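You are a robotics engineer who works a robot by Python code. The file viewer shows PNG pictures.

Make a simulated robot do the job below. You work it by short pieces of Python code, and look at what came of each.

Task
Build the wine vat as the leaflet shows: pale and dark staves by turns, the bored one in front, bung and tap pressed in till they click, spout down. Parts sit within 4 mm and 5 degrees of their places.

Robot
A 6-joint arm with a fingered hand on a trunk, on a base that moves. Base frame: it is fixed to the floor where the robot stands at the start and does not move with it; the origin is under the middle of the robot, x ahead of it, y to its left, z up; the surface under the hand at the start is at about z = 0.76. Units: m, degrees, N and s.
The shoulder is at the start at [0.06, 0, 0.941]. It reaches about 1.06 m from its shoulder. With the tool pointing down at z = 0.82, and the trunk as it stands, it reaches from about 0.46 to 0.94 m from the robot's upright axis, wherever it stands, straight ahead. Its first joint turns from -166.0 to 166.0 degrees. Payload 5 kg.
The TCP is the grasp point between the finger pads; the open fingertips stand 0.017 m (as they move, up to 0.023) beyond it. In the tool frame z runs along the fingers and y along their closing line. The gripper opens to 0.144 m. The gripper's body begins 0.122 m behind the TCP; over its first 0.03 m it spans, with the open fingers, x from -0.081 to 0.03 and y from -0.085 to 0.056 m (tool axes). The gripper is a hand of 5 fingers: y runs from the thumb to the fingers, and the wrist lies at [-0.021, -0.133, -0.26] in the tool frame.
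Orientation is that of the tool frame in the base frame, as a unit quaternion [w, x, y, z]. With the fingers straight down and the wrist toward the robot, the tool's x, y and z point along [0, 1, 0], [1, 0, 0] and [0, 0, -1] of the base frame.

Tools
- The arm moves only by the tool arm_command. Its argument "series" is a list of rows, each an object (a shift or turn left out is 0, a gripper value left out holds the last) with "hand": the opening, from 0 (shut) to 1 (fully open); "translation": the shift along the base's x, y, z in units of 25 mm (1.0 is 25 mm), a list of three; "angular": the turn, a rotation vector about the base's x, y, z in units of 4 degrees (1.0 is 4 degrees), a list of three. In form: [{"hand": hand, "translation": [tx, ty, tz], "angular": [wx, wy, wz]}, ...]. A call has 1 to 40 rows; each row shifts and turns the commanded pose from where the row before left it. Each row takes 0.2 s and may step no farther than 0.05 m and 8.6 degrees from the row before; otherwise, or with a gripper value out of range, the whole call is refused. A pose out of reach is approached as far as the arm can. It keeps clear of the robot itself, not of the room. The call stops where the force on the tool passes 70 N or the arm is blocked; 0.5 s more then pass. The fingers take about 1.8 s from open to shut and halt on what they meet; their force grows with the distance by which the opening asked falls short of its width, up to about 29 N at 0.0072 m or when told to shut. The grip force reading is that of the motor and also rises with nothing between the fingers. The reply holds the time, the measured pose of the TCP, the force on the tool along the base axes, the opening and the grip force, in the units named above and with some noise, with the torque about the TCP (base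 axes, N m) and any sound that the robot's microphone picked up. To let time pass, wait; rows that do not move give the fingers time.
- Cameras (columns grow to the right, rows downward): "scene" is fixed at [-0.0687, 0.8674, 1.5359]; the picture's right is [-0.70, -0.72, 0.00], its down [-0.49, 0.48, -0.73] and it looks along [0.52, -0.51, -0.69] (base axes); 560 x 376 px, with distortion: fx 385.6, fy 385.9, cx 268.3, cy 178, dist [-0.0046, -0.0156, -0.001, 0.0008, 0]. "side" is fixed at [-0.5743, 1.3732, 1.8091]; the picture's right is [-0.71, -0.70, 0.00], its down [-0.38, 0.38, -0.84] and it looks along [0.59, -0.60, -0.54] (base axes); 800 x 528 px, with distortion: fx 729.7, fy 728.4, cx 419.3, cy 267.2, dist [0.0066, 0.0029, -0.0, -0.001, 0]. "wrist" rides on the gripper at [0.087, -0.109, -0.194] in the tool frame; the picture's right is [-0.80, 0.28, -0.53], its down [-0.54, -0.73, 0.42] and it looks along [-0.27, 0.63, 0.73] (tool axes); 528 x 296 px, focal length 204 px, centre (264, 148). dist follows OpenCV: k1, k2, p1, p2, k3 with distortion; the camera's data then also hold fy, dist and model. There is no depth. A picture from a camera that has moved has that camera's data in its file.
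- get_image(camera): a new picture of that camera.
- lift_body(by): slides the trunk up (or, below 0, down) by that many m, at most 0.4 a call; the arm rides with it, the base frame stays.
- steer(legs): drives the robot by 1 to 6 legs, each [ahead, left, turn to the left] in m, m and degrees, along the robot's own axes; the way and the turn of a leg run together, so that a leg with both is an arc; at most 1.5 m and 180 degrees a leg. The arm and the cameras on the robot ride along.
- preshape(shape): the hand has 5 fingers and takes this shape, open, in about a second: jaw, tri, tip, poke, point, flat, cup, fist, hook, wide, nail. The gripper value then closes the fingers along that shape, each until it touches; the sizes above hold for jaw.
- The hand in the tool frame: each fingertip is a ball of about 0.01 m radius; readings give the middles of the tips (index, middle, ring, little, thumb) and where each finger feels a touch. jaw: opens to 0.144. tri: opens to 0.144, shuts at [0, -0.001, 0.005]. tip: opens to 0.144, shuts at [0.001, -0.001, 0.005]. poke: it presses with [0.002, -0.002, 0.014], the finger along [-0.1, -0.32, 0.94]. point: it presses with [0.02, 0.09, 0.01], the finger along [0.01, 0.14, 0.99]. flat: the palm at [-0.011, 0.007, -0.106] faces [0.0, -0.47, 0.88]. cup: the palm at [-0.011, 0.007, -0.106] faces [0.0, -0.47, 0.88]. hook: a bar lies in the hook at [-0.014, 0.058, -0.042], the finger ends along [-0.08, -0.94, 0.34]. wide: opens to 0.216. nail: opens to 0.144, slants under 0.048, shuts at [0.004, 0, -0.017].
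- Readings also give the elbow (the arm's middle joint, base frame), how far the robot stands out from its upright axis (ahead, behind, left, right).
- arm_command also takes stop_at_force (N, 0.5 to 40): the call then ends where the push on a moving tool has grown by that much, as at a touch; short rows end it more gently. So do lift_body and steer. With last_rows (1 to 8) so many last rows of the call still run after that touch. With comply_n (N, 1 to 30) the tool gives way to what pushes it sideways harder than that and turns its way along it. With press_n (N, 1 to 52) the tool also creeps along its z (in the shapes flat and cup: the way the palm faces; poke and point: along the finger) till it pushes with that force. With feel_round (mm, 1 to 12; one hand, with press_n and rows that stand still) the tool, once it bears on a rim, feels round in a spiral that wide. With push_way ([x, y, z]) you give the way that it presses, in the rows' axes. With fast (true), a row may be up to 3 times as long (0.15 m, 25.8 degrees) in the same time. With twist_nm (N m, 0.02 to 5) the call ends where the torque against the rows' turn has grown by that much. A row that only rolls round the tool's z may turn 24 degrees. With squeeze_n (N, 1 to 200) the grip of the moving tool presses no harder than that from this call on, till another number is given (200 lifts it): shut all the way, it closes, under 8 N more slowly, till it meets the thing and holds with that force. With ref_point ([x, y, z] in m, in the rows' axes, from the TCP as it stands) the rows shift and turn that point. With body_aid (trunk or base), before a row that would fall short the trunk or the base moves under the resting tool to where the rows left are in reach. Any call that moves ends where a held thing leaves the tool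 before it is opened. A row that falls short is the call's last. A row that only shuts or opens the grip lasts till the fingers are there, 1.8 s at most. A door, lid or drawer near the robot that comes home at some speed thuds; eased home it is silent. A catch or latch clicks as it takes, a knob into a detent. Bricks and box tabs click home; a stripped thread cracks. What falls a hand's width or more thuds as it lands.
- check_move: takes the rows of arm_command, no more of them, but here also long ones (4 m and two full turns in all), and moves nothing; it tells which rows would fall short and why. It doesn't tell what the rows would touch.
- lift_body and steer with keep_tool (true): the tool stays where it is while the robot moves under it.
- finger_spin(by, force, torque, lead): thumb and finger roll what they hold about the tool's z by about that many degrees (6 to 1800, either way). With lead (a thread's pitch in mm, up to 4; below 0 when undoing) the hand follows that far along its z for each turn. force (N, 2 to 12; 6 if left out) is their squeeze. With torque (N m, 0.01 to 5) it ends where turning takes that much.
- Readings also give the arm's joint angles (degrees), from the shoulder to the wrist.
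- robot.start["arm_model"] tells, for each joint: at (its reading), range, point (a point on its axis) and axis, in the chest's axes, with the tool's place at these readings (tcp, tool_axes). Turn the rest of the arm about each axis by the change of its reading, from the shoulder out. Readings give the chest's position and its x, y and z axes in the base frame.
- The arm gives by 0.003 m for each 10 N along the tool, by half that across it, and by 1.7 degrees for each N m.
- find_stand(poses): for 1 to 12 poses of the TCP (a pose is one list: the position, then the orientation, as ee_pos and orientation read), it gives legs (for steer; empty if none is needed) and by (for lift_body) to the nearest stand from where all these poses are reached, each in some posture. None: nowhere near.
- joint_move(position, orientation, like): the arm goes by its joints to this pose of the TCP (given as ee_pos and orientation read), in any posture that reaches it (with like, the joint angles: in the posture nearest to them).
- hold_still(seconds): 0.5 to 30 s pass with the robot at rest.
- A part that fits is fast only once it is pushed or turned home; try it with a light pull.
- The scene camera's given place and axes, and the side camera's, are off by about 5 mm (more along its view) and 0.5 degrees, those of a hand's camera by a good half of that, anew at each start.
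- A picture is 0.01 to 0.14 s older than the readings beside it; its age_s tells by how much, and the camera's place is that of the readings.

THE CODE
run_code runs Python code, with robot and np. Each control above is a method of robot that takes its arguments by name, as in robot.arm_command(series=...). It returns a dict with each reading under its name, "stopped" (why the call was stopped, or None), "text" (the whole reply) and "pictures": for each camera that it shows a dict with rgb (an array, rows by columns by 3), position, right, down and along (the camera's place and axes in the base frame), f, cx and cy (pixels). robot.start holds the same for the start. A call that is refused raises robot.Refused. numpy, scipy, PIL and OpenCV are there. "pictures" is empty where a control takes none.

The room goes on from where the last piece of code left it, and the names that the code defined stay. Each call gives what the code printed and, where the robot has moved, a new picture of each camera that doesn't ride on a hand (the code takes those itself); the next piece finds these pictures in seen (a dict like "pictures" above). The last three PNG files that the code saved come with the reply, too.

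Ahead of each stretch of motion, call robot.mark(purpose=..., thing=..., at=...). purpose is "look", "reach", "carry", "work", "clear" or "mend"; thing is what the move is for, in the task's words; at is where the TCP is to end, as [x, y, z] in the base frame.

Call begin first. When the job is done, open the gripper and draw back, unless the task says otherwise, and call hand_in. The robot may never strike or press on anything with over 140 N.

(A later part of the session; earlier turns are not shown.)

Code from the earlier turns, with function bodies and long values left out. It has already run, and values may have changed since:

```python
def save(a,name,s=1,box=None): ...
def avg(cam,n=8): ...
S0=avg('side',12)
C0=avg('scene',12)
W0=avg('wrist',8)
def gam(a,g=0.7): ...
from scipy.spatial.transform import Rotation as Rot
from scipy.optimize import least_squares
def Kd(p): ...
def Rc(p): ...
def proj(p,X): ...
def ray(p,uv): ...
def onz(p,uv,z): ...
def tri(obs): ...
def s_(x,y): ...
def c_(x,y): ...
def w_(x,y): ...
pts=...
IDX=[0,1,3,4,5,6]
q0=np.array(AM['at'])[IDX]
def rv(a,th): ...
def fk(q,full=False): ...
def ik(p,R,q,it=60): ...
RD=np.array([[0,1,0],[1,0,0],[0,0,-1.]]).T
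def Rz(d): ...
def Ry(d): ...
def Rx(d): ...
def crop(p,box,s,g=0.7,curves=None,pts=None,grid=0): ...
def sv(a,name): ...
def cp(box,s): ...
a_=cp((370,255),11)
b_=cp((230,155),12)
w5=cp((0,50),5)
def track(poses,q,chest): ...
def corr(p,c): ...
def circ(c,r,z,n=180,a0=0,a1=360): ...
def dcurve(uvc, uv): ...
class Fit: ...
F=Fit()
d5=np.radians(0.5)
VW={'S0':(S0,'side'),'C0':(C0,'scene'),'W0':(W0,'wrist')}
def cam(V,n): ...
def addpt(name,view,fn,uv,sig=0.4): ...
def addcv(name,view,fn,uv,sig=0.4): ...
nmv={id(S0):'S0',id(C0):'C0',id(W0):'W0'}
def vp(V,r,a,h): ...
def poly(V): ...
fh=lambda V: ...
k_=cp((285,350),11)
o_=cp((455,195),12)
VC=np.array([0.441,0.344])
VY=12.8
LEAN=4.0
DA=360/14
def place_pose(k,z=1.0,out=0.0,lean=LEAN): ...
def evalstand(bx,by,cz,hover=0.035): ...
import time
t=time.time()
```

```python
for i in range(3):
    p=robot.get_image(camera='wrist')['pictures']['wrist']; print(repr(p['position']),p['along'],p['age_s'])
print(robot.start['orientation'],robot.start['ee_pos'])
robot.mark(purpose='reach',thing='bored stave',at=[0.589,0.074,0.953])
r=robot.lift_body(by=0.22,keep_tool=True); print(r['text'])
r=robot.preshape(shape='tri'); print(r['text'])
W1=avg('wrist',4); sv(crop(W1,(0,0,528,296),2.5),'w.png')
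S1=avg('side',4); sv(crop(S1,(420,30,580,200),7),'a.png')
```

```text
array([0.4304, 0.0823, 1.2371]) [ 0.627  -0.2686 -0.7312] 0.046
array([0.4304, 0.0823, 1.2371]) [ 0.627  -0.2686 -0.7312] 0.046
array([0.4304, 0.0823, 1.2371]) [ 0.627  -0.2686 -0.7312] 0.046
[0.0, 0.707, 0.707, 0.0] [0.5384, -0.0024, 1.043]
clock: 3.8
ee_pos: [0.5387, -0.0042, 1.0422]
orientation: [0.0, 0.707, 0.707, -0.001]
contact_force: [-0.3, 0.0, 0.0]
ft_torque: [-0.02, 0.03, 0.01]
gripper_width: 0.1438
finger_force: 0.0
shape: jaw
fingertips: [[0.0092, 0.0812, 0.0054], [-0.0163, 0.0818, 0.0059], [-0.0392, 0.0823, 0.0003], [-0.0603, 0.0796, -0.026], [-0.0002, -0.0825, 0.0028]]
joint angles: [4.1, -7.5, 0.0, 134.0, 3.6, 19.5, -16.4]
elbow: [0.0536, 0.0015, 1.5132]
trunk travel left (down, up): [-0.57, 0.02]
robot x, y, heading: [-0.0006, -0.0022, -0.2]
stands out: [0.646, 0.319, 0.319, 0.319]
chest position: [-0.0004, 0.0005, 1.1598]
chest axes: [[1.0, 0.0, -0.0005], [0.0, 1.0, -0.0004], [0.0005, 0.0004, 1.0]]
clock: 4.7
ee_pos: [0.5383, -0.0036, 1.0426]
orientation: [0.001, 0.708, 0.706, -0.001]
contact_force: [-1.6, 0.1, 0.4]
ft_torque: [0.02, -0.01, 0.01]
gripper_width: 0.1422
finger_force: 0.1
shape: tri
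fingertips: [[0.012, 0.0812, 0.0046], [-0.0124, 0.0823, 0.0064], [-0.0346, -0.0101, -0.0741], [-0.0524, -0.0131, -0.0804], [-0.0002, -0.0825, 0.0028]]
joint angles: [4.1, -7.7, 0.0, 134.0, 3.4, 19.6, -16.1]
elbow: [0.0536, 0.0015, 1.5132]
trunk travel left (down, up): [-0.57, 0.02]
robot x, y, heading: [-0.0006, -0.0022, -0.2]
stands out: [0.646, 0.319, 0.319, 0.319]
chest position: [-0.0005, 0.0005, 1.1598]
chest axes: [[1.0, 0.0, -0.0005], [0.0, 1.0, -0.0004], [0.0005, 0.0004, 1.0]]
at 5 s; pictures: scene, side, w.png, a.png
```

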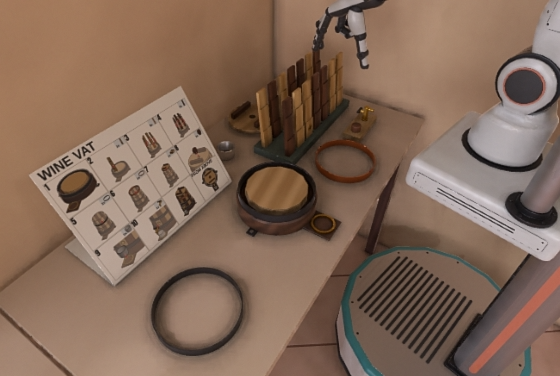

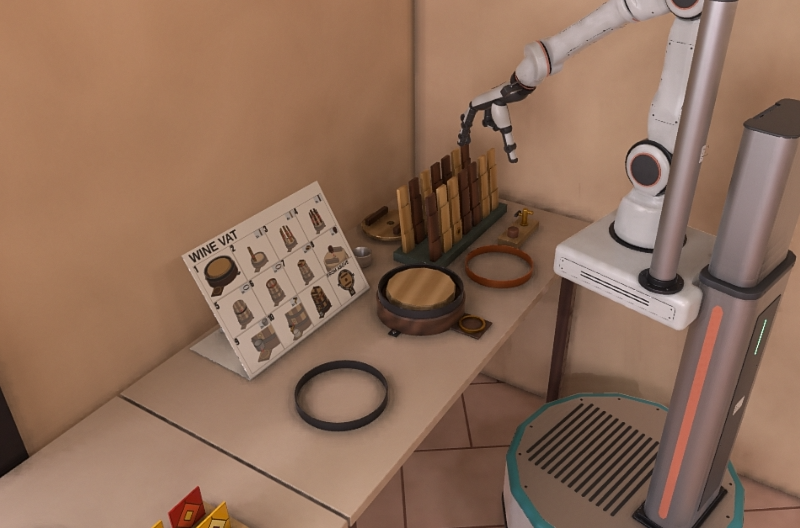

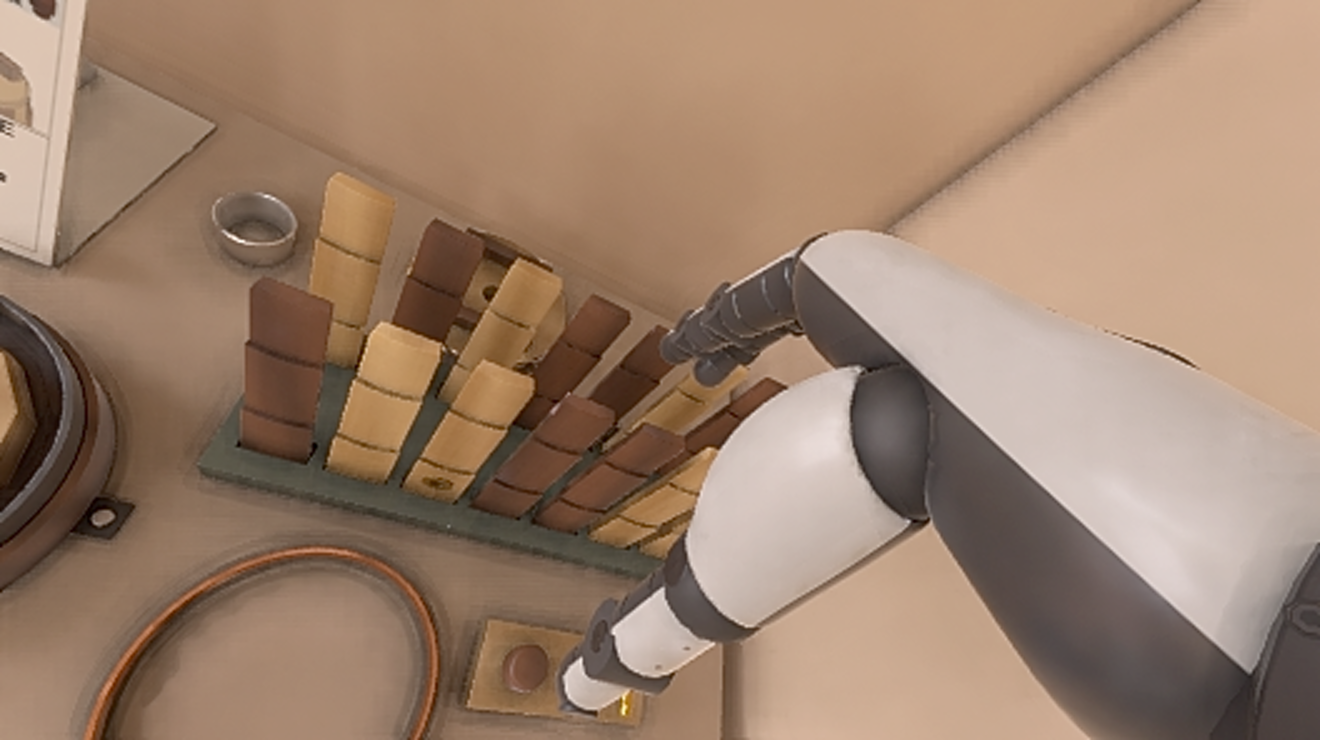

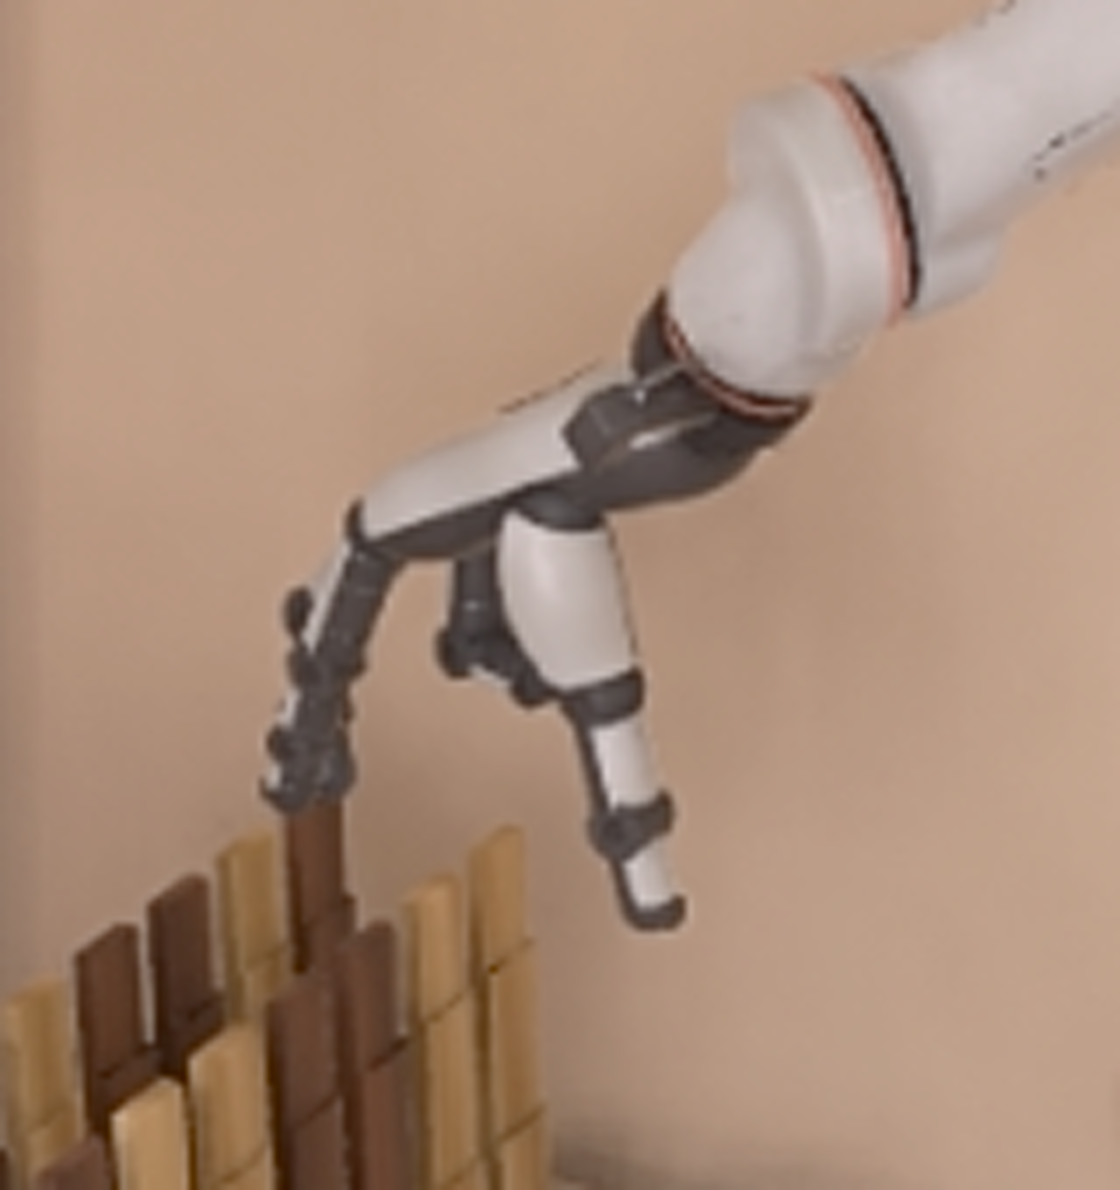

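```python
print(W1['position'],W1['along'],W0['position'])
for p in (W0,W1):
    print(Rc(p)@RD)
sv(crop(S0,(388,160,478,272),12,0.6),'a.png')
sv(crop(C0,(248,70,328,165),14,0.6),'b.png')
```

```text
[0.4303 0.0826 1.2367] [ 0.6268 -0.2698 -0.7309] [0.4304 0.0823 1.2371]
[[-0.7973  0.2812 -0.5341]
 [-0.5405 -0.7265  0.4244]
 [-0.2686  0.6271  0.7312]]
[[-0.7973  0.2802 -0.5346]
 [-0.54   -0.727   0.4241]
 [-0.2698  0.6268  0.7309]]
at 5 s; pictures: a.png, b.png
```

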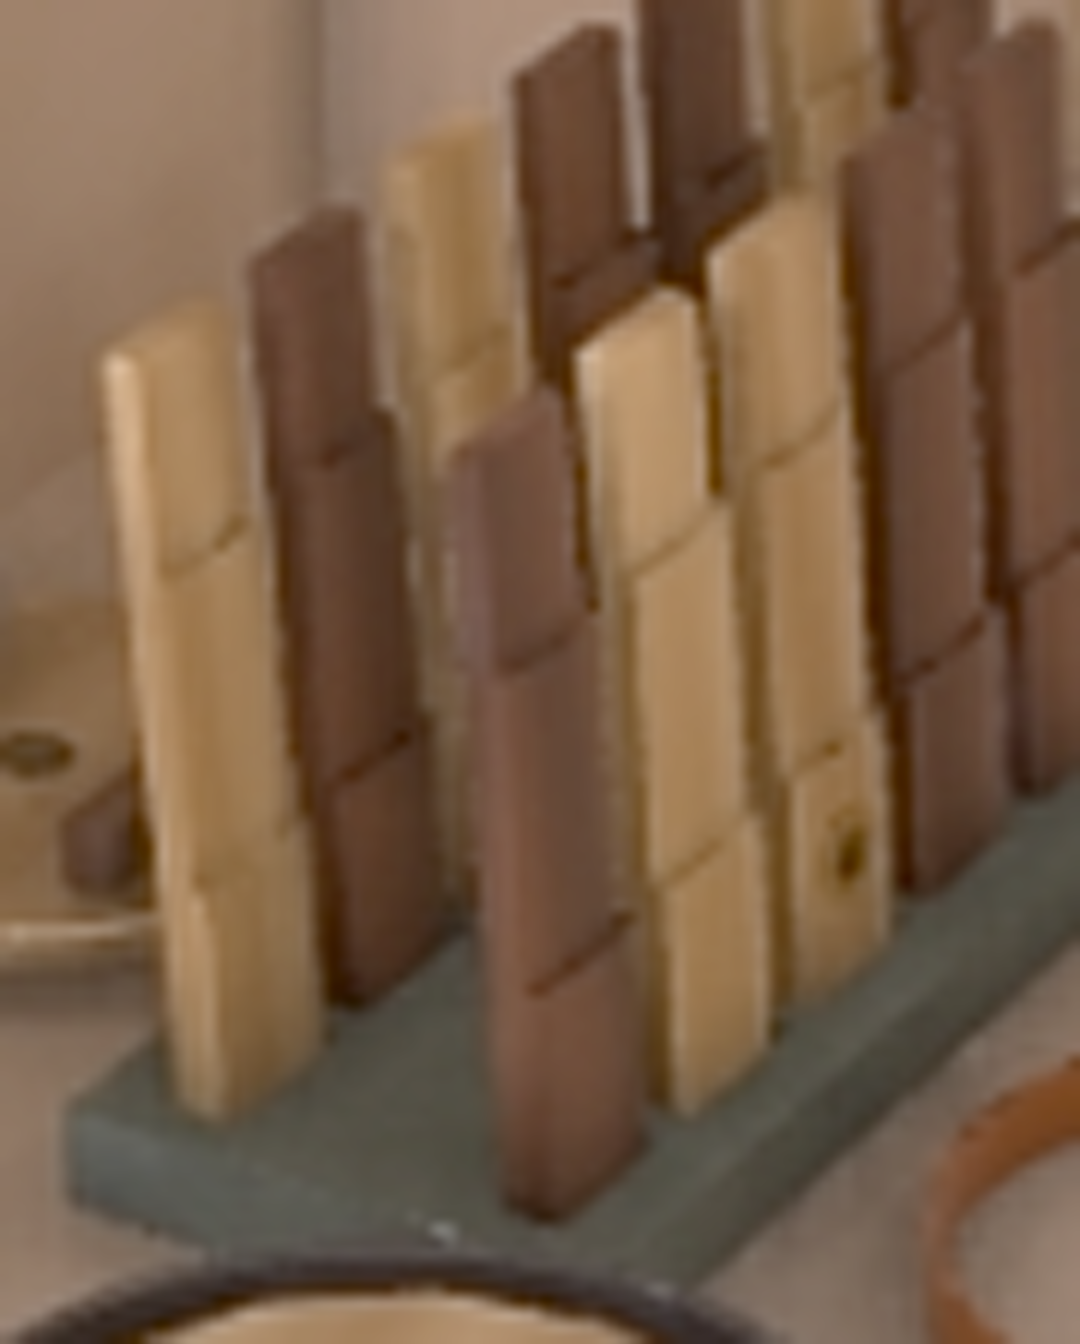

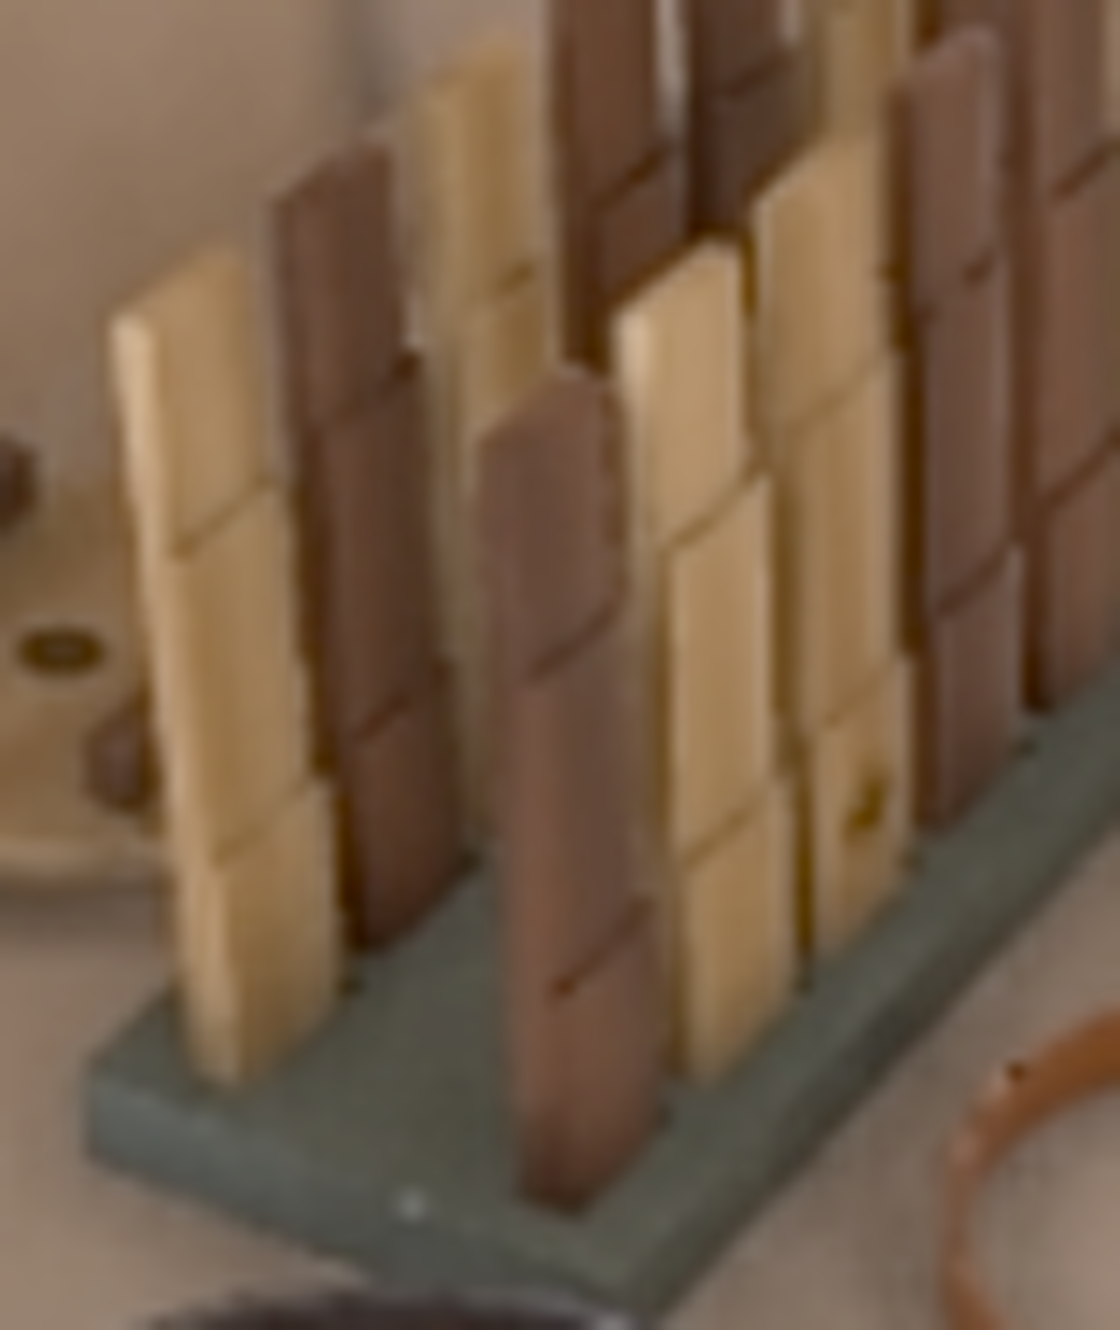

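```python
c8=cp((70,60),8); sa=cp((388,160),12); cb=cp((248,70),14)
F.par('rack',[0.57,0.182,12.3,0.0555,0.085])
def slot(V,row,i):
    r=V['rack']; return np.array([r[0],r[1],V['tz'][0]])+Rz(r[2])@np.array([row*r[4],-i*r[3],0]), Rz(r[2])
# x offset (toward inner face), half width, height over the table
F.par('IT',[0.0,0.016,0.205],[0.0002,1,1]);F.par('OT',[-0.006,0.017,0.205]);F.par('L2',[-0.01,0.018,0.16]);F.par('L1',[-0.015,0.02,0.08]);F.par('E',[-0.02,0.021,0.025]);F.par('IE',[-0.008,0.019,0.025])
def sp(V,row,i,k,s):
    o,R=slot(V,row,i); v=V[k].copy(); v[1]*=s
    if k=='OT': v[2]=V['IT'][2]
    if k=='IE': v[2]=V['E'][2]
    return o+R@v
def addst(view,f,row,i,d,sig=0.5):
    for k,uv in d.items():
        addpt('st%d%d%s'%(row,i,k),view,lambda V,k=k:sp(V,row,i,k[:-1],1 if k[-1]=='+' else -1),f(*uv),sig)
addst('W0',c8,0,0,{'IT+':(285,407),'IT-':(507,490),'OT+':(242,443),'L2+':(226,620),'L2-':(478,702),'L1+':(215,827),'L1-':(447,892),'E+':(210,940),'E-':(428,998)})
addst('W0',c8,0,1,{'IT+':(662,548),'IT-':(856,622),'OT+':(622,590),'OT-':(848,655),'L2+':(572,740),'L2-':(795,807),'L1+':(510,914),'L1-':(718,970),'E+':(483,1022),'E-':(678,1068)})
addst('W0',c8,0,2,{'IT+':(980,672),'IT-':(1148,733),'OT+':(955,705),'OT-':(1147,770),'L2+':(878,837),'L2-':(1065,897),'L1+':(778,994),'L1-':(958,1040),'E+':(730,1078),'E-':(895,1130)})
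addst('W0',c8,1,0,{'IT+':(527,70),'IT-':(708,155),'OT+':(492,100),'OT-':(700,190),'L2+':(453,285),'L2-':(660,370),'L1-':(612,574),'E-':(578,702)})
addst('W0',c8,1,1,{'IT+':(832,220),'IT-':(995,298),'L2+':(748,408),'L2-':(925,480)})
addst('W0',c8,1,2,{'IT+':(1100,347),'IT-':(1240,412)})
addst('S0',sa,1,0,{'IT+':(102,352),'IT-':(200,297),'L2+':(168,578),'L1+':(200,888),'E+':(222,1122),'IE+':(178,1105)})
addst('S0',sa,1,1,{'IT+':(247,260),'IT-':(335,203),'L2+':(312,468),'L1+':(337,785),'E+':(362,1010)})
addst('S0',sa,1,3,{'IT+':(512,75),'IT-':(592,22)})
addst('S0',sa,0,0,{'IT+':(447,448),'L2+':(500,678),'L1+':(532,995),'E+':(552,1225),'IE+':(503,1205),'E-':(645,1148)})
addst('S0',sa,0,1,{'IT+':(577,348),'IT-':(665,288),'L2+':(635,572),'L1+':(668,885),'E+':(688,1115),'E-':(772,1040)})
addst('S0',sa,0,2,{'IT+':(707,253),'IT-':(790,197),'L2+':(762,468),'L1+':(793,775)})
addst('C0',cb,1,0,{'IT+':(110,318),'IT-':(220,245),'L2+':(178,558),'L1+':(220,862),'E+':(238,1090),'IE+':(188,1070)})
addst('C0',cb,1,1,{'IT+':(272,205),'L2+':(325,432),'L1+':(355,742),'E+':(378,955)})
addst('C0',cb,0,0,{'IT+':(475,440),'IT-':(570,362),'L2+':(532,682),'L1+':(560,998),'E+':(572,1215),'IE+':(522,1195)})
addst('C0',cb,0,1,{'IT+':(613,315),'IT-':(712,240),'L2+':(670,548),'L1+':(688,862),'E+':(702,1088)})
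addst('C0',cb,0,2,{'IT+':(752,205),'L2+':(800,432),'L1+':(820,735)})
addst('S0',s_,0,6,{'IT+':(737,150),'IT-':(765,137)},0.8)
addst('C0',c_,0,6,{'IT+':(817,118),'IT-':(848,99)},0.8)
F.solve(show=False)
for k in ('side','scene','wrist','tz','vat','rack','IT','OT','L2','L1','E','IE','bore'): print(k,F.v[k])
print({n:round(float(np.sqrt(np.mean(np.ravel(g(F.v))**2))),1) for n,g in F.res if n.startswith('st')})
o,R=slot(F.v,0,2); print(R.T@(F.v['bore']-o))
```

```text
side [-0.0009  0.0008 -0.004   0.0013  0.0021 -0.0011]
scene [ 0.0023 -0.0035  0.0069 -0.0035  0.0029 -0.003 ]
wrist [-0.0007 -0.0003 -0.0004 -0.0014  0.0003 -0.002 ]
tz [0.7591]
vat [ 0.442   0.3455 12.8309]
rack [ 0.5732  0.1834 12.6899  0.0558  0.0849]
IT [0.     0.0164 0.2051]
OT [ -0.0087   0.018  152.1275]
L2 [-0.0156  0.0195  0.1565]
L1 [-0.025  0.021  0.082]
E [-0.0309  0.0214  0.024 ]
IE [-0.0173  0.0207 25.4872]
bore [0.5684 0.0677 0.8124]
{'stbS0': 0.6, 'stbC0': 0.9, 'sttW0': 0.5, 'st00IT+W0': 0.7, 'st00IT-W0': 0.9, 'st00OT+W0': 0.6, 'st00L2+W0': 0.3, 'st00L2-W0': 0.7, 'st00L1+W0': 0.4, 'st00L1-W0': 0.6, 'st00E+W0': 0.9, 'st00E-W0': 0.6, 'st01IT+W0': 0.3, 'st01IT-W0': 0.2, 'st01OT+W0': 1.6, 'st01OT-W0': 1.9, 'st01L2+W0': 0.8, 'st01L2-W0': 1.0, 'st01L1+W0': 0.9, 'st01L1-W0': 0.4, 'st01E+W0': 1.2, 'st01E-W0': 0.7, 'st02IT+W0': 0.3, 'st02IT-W0': 0.4, 'st02OT+W0': 0.8, 'st02OT-W0': 1.2, 'st02L2+W0': 0.3, 'st02L2-W0': 0.4, 'st02L1+W0': 0.9, 'st02L1-W0': 0.8, 'st02E+W0': 0.5, 'st02E-W0': 1.0, 'st10IT+W0': 0.5, 'st10IT-W0': 1.0, 'st10OT+W0': 0.7, 'st10OT-W0': 0.7, 'st10L2+W0': 0.7, 'st10L2-W0': 0.2, 'st10L1-W0': 0.9, 'st10E-W0': 0.3, 'st11IT+W0': 0.3, 'st11IT-W0': 0.7, 'st11L2+W0': 0.8, 'st11L2-W0': 0.3, 'st12IT+W0': 0.4, 'st12IT-W0': 0.2, 'st10IT+S0': 0.9, 'st10IT-S0': 0.8, 'st10L2+S0': 0.2, 'st10L1+S0':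 0.5, 'st10E+S0': 0.7, 'st10IE+S0': 0.2, 'st11IT+S0': 0.6, 'st11IT-S0': 0.7, 'st11L2+S0': 1.3, 'st11L1+S0': 0.2, 'st11E+S0': 0.4, 'st13IT+S0': 0.4, 'st13IT-S0': 0.5, 'st00IT+S0': 0.2, 'st00L2+S0': 0.2, 'st00L1+S0': 0.3, 'st00E+S0': 0.5, 'st00IE+S0': 0.6, 'st00E-S0': 1.2, 'st01IT+S0': 0.8, 'st01IT-S0': 0.6, 'st01L2+S0': 0.1, 'st01L1+S0': 0.4, 'st01E+S0': 0.7, 'st01E-S0': 1.2, 'st02IT+S0': 0.9, 'st02IT-S0': 0.3, 'st02L2+S0': 0.4, 'st02L1+S0': 0.5, 'st10IT+C0': 0.9, 'st10IT-C0': 1.2, 'st10L2+C0': 0.5, 'st10L1+C0': 0.4, 'st10E+C0': 0.5, 'st10IE+C0': 0.8, 'st11IT+C0': 0.5, 'st11L2+C0': 0.1, 'st11L1+C0': 0.4, 'st11E+C0': 0.4, 'st00IT+C0': 0.1, 'st00IT-C0': 0.9, 'st00L2+C0': 0.4, 'st00L1+C0': 0.6, 'st00E+C0': 0.6, 'st00IE+C0': 0.5, 'st01IT+C0': 0.8, 'st01IT-C0': 1.1, 'st01L2+C0': 0.3, 'st01L1+C0': 0.1, 'st01E+C0': 0.5, 'st02IT+C0': 0.9, 'st02L2+C0': 0.4, 'st02L1+C0': 0.5, 'st06IT+S0': 1.5, 'st06IT-S0': 0.8, 'st06IT+C0': 0.5, 'st06IT-C0': 0.9}
[-0.0302 -0.0002  0.0532]
at 5 s; pictures: none, as the robot has not moved
```

```python
from scipy.spatial.transform import Slerp
MR=Rc(W0)@RD   # rows: camera axes in tool frame
MP=np.array([0.0862,-0.1085,-0.1942])
LOG=[]
def pose_of(p):
    R=Rc(p).T@MR; return np.asarray(p['position'])-R@MP,R
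def now():
    return pose_of(robot.get_image(camera='wrist')['pictures']['wrist'])
def quatR(q): return Rot.from_quat([q[1],q[2],q[3],q[0]]).as_matrix()
def Rquat(R): q=Rot.from_matrix(R).as_quat(); return [float(q[3]),float(q[0]),float(q[1]),float(q[2])]
HAND=1.0
def dense(wps,blend=0.03,n=30):
    # wps: list of (p,R,hand); corners are rounded
    def mix(a,b,t):
        return (a[0]+(b[0]-a[0])*t, Rot.from_rotvec(Rot.from_matrix(b[1]@a[1].T).as_rotvec()*t).as_matrix()@a[1], a[2]+(b[2]-a[2])*t)
    out=[wps[0]]; cur=wps[0]
    bl=blend if isinstance(blend,(list,tuple)) else [blend]*len(wps)
    for i in range(1,len(wps)):
        if i<len(wps)-1 and bl[i-1]>0:
            la=np.linalg.norm(wps[i][0]-wps[i-1][0])+1e-9; lb=np.linalg.norm(wps[i+1][0]-wps[i][0])+1e-9
            A=mix(wps[i],wps[i-1],min(.5,bl[i-1]/la)); B=mix(wps[i],wps[i+1],min(.5,bl[i-1]/lb))
            out+=[mix(cur,A,t) for t in np.linspace(0,1,n)[1:]]
            out+=[mix(mix(A,wps[i],t),mix(wps[i],B,t),t) for t in np.linspace(0,1,n)[1:]]; cur=B
        else:
            out+=[mix(cur,wps[i],t) for t in np.linspace(0,1,n)[1:]]; cur=wps[i]
    return out,mix
def sample(wps,v=0.035,w=7.0,blend=0.03,ein=2,eout=3):
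    D,mix=dense(wps,blend)
    ds=[max(np.linalg.norm(b[0]-a[0])/v,np.degrees(np.linalg.norm(Rot.from_matrix(b[1]@a[1].T).as_rotvec()))/w,abs(b[2]-a[2])/0.12,1e-9) for a,b in zip(D[:-1],D[1:])]
    S=np.concatenate([[0],np.cumsum(ds)]); L=S[-1]
    N=1
    while True:
        sp_=np.array([min(1,(i+1)/(ein+1),(N-i)/(eout+1)) for i in range(N)])
        if sp_.sum()>=L: break
        N+=1
    s=np.cumsum(sp_)/sp_.sum()*L; out=[wps[0]]
    for x in s:
        i=min(np.searchsorted(S,x,side='right')-1,len(ds)-1); out.append(mix(D[i],D[i+1],min(1,(x-S[i])/ds[i])))
    return out
def rows_of(ps):
    return [{'hand':float(np.clip(b[2],0,1)),'translation':[float(x) for x in (b[0]-a[0])/0.025],'angular':[float(x) for x in np.degrees(Rot.from_matrix(b[1]@a[1].T).as_rotvec())/4]} for a,b in zip(ps[:-1],ps[1:])]
def mkwps(tg,start=None):
    p,R=start or now(); wps=[(p,R,HAND)]
    for t in tg: wps.append((np.array(t[0],float),t[1] if t[1] is not None else wps[-1][1],t[2] if len(t)>2 else wps[-1][2]))
    return wps
def show(r):
    global LAST
    LAST=r
    ks=['clock','stopped','ee_pos','contact_force','ft_torque','gripper_width','finger_force','joint angles']
    print(' '.join('%s=%s'%(k,r.get(k)) for k in ks))
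    ex=[l for l in r['text'].split('\n') if l.split(':')[0] not in ('clock','ee_pos','orientation','contact_force','ft_torque','gripper_width','finger_force','shape','fingertips','joint angles','elbow','trunk travel left (down, up)','robot x, y, heading','stands out','chest position','chest axes')]
    if ex: print('  ',' | '.join(ex))
def Q(): return np.array(LAST['joint angles'])[IDX]
def simq(ps,q=None,chest=None):
    o=track([(a[0],a[1]) for a in ps],Q() if q is None else q,np.array(LAST['chest position']) if chest is None else chest)
    return 'n=%d err=%.4f minsv=%.3f margin=%.0f maxstep=%.0f end=%s'%(len(ps)-1,max(x[1] for x in o),min(x[2] for x in o),min(x[3] for x in o),max(np.abs(a[0]-b[0]).max() for a,b in zip(o[:-1],o[1:])),np.round(o[-1][0]))
def go(tg,v=0.035,w=7.0,blend=0.03,ein=2,eout=3,dry=False,tail=0,**kw):
    global HAND
    ps=sample(mkwps(tg),v,w,blend,ein,eout); rows=rows_of(ps)
    if dry:
        print(simq(ps)); return ps
    rows+=[{'hand':rows[-1]['hand']}]*tail
    for i in range(0,len(rows),40):
        r=robot.arm_command(series=rows[i:i+40],**kw); HAND=rows[i:i+40][-1]['hand']
        if r['stopped']: break
    show(r); wp=robot.get_image(camera='wrist')['pictures']['wrist']; LOG.append((r['ee_pos'],r['orientation'],wp['position'],Rc(wp)))
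    p,R=pose_of(wp); print('   off target mm',np.round((p-ps[-1][0])*1000,1),'deg',np.round(np.degrees(Rot.from_matrix(R@ps[-1][1].T).as_rotvec()),2))
    return r
LAST=r
RLEAN=5.4
def pick_pose(row,i,depth=0.015,V=None):
    V=V or F.v
    o,R=slot(V,row,i); Rs=R@Ry(RLEAN)
    return o+np.array([0,0,V['IT'][2]])+Rs@np.array([-0.0047,0,-depth]),Rs@RD
p,R=pick_pose(0,2); print(p)
tg=[(p-R[:,2]*0.065,R,0.4),(p-R[:,2]*0.04,R,0.28)]
ps=go(tg,dry=True); print(robot.check_move(series=rows_of(ps))['text'])
go(tg)
W2=avg('wrist',6); VW['W2']=(W2,'wrist'); sv(crop(W2,(0,0,528,296),2.5),'w.png')
S2=avg('side',6); sv(crop(S2,(390,70,530,270),6),'a.png'); print(LAST['fingertips'])
```

```text
[0.5918 0.0732 0.9497]
n=9 err=0.0000 minsv=0.036 margin=13 maxstep=3 end=[ -4.  10. 121.  10.  21. -27.]
every row is in reach
fingertips at the last pose, as now bent (base frame): [[0.671, 0.103, 0.979], [0.677, 0.079, 0.977], [0.6, 0.039, 1.067], [0.601, 0.022, 1.073], [0.514, 0.056, 0.996]]
clock=7.6 stopped=None ee_pos=[0.5943, 0.074, 0.9899] contact_force=[0.3, 0.4, 0.3] ft_torque=[0.02, -0.02, 0.02] gripper_width=0.041 finger_force=0.0 joint angles=[-3.9, 9.6, 0.0, 121.3, 9.3, 21.2, -26.8]
   joints allow a turn about the tool's z of: [0.0, 0.0]
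   off target mm [-3.2  0.6  1. ] deg [-0.    0.17  0.11]
[[0.013, 0.0297, 0.0052], [-0.0124, 0.0302, 0.0046], [-0.0348, -0.01, -0.0787], [-0.0518, -0.0124, -0.0878], [0.001, -0.0315, 0.0048]]
at 8 s; pictures: scene, side, w.png, a.png
```

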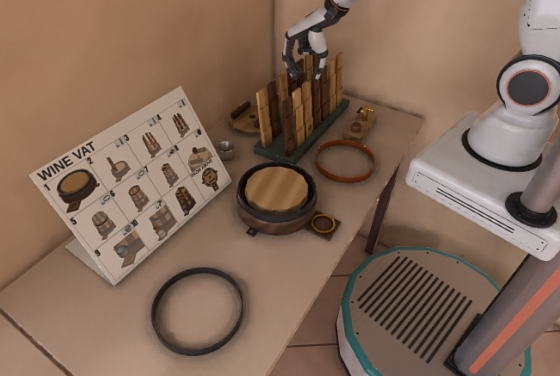

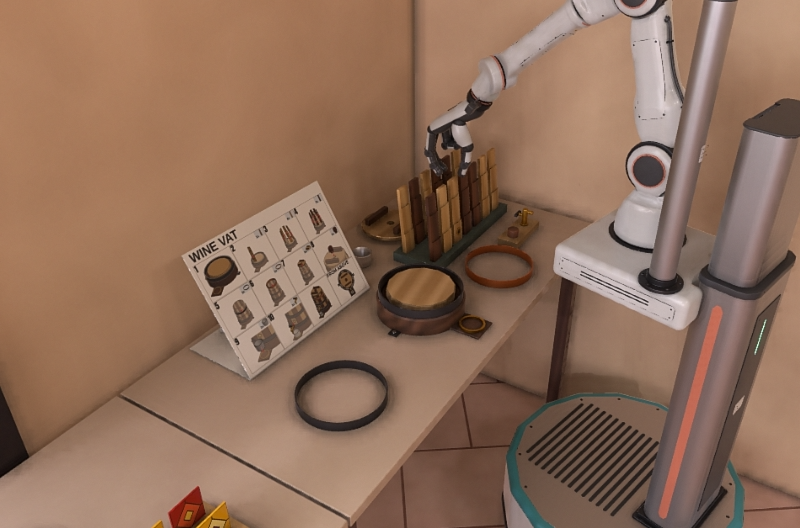

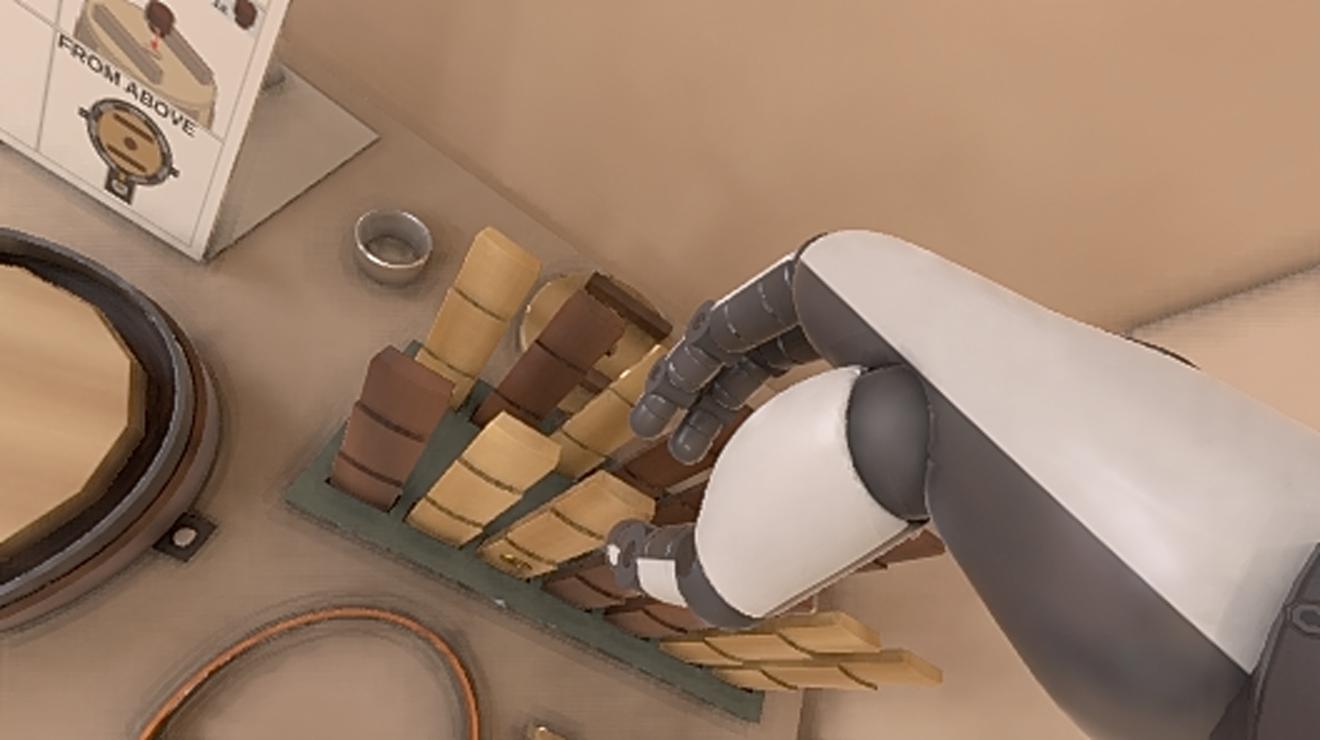

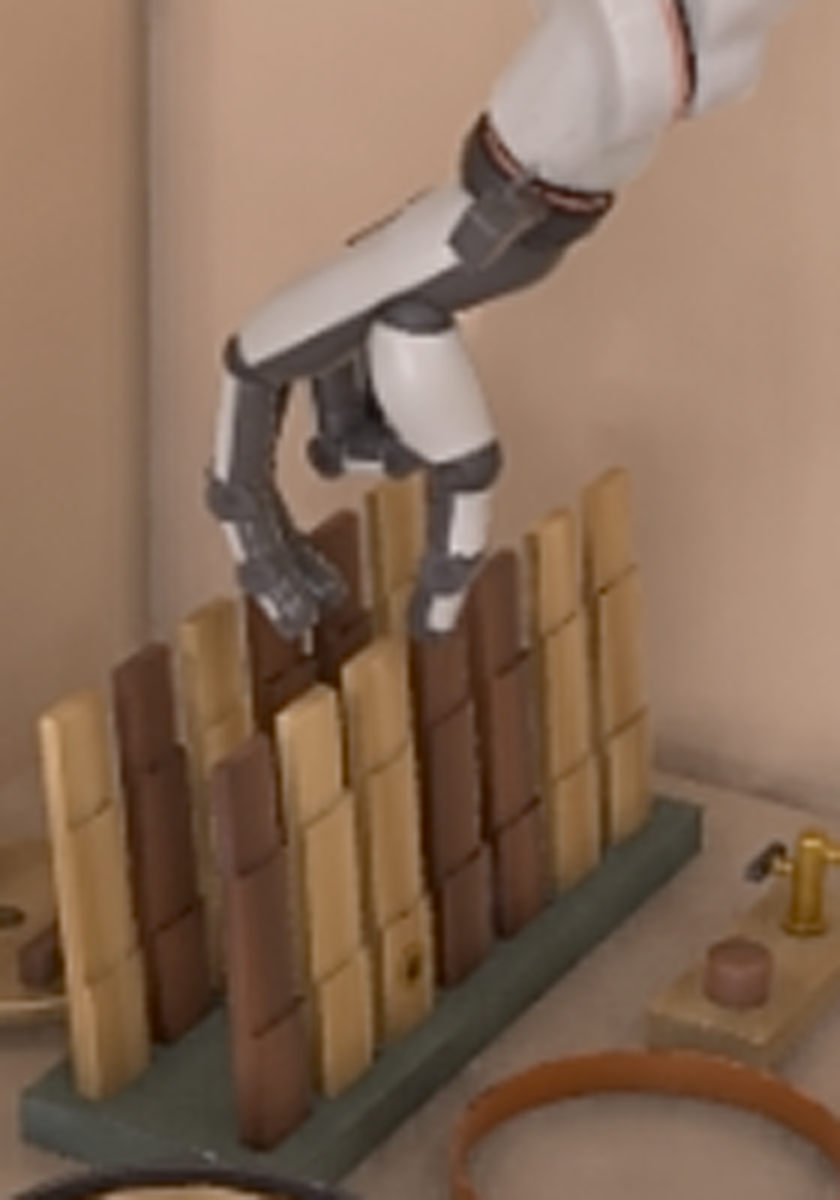

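```python
print(LOG[-1]); print(W2['position'],W2['age_s'])
e=LOG[-1]; R=quatR(e[1]); print(R.T@(e[2]-np.array(e[0])), e[3]@R-MR)
pp,RR=fk(Q()); print(pp+np.array(LAST['chest position']),LAST['chest position'],LAST['robot x, y, heading'])
def stave_lines(V,row,i):
    g=lambda k,s:sp(V,row,i,k,s)
    return [np.array([g('IT',1),g('IT',-1),g('OT',-1),g('OT',1),g('IT',1),g('IE',1),g('E',1),g('E',-1)]),np.array([g('L2',1),g('L2',-1)]),np.array([g('L1',1),g('L1',-1)])]
cv=sum([stave_lines(F.v,r_,i) for r_ in (0,1) for i in range(7)],[])+[poly(F.v),fh(F.v)]
sv(crop(cam(F.v,'W2'),(100,80,280,250),7.5,0.6,cv),'a.png')
sv(crop(cam(F.v,'W2'),(100,80,280,250),7.5,0.6),'b.png')
sv(crop(cam(F.v,'W2'),(0,80,110,270),7,0.5,cv),'c.png')
```

```text
([0.5943, 0.074, 0.9899], [-0.029, 0.623, 0.781, -0.036], array([0.4863, 0.1388, 1.1944]), array([[ 0.5001, -0.7044,  0.5038],
       [-0.6256, -0.6961, -0.3523],
       [ 0.5988, -0.139 , -0.7887]]))
[0.4863 0.1388 1.1944] 0.028
[ 0.0873 -0.1094 -0.1952] [[-0.0003  0.0019  0.0015]
 [ 0.0006 -0.0024 -0.0033]
 [-0.0003 -0.0036  0.003 ]]
[0.5931 0.0744 0.9918] [0.0, 0.0007, 1.1597] [-0.0006, -0.0022, -0.2]
at 8 s; pictures: a.png, b.png, c.png
```

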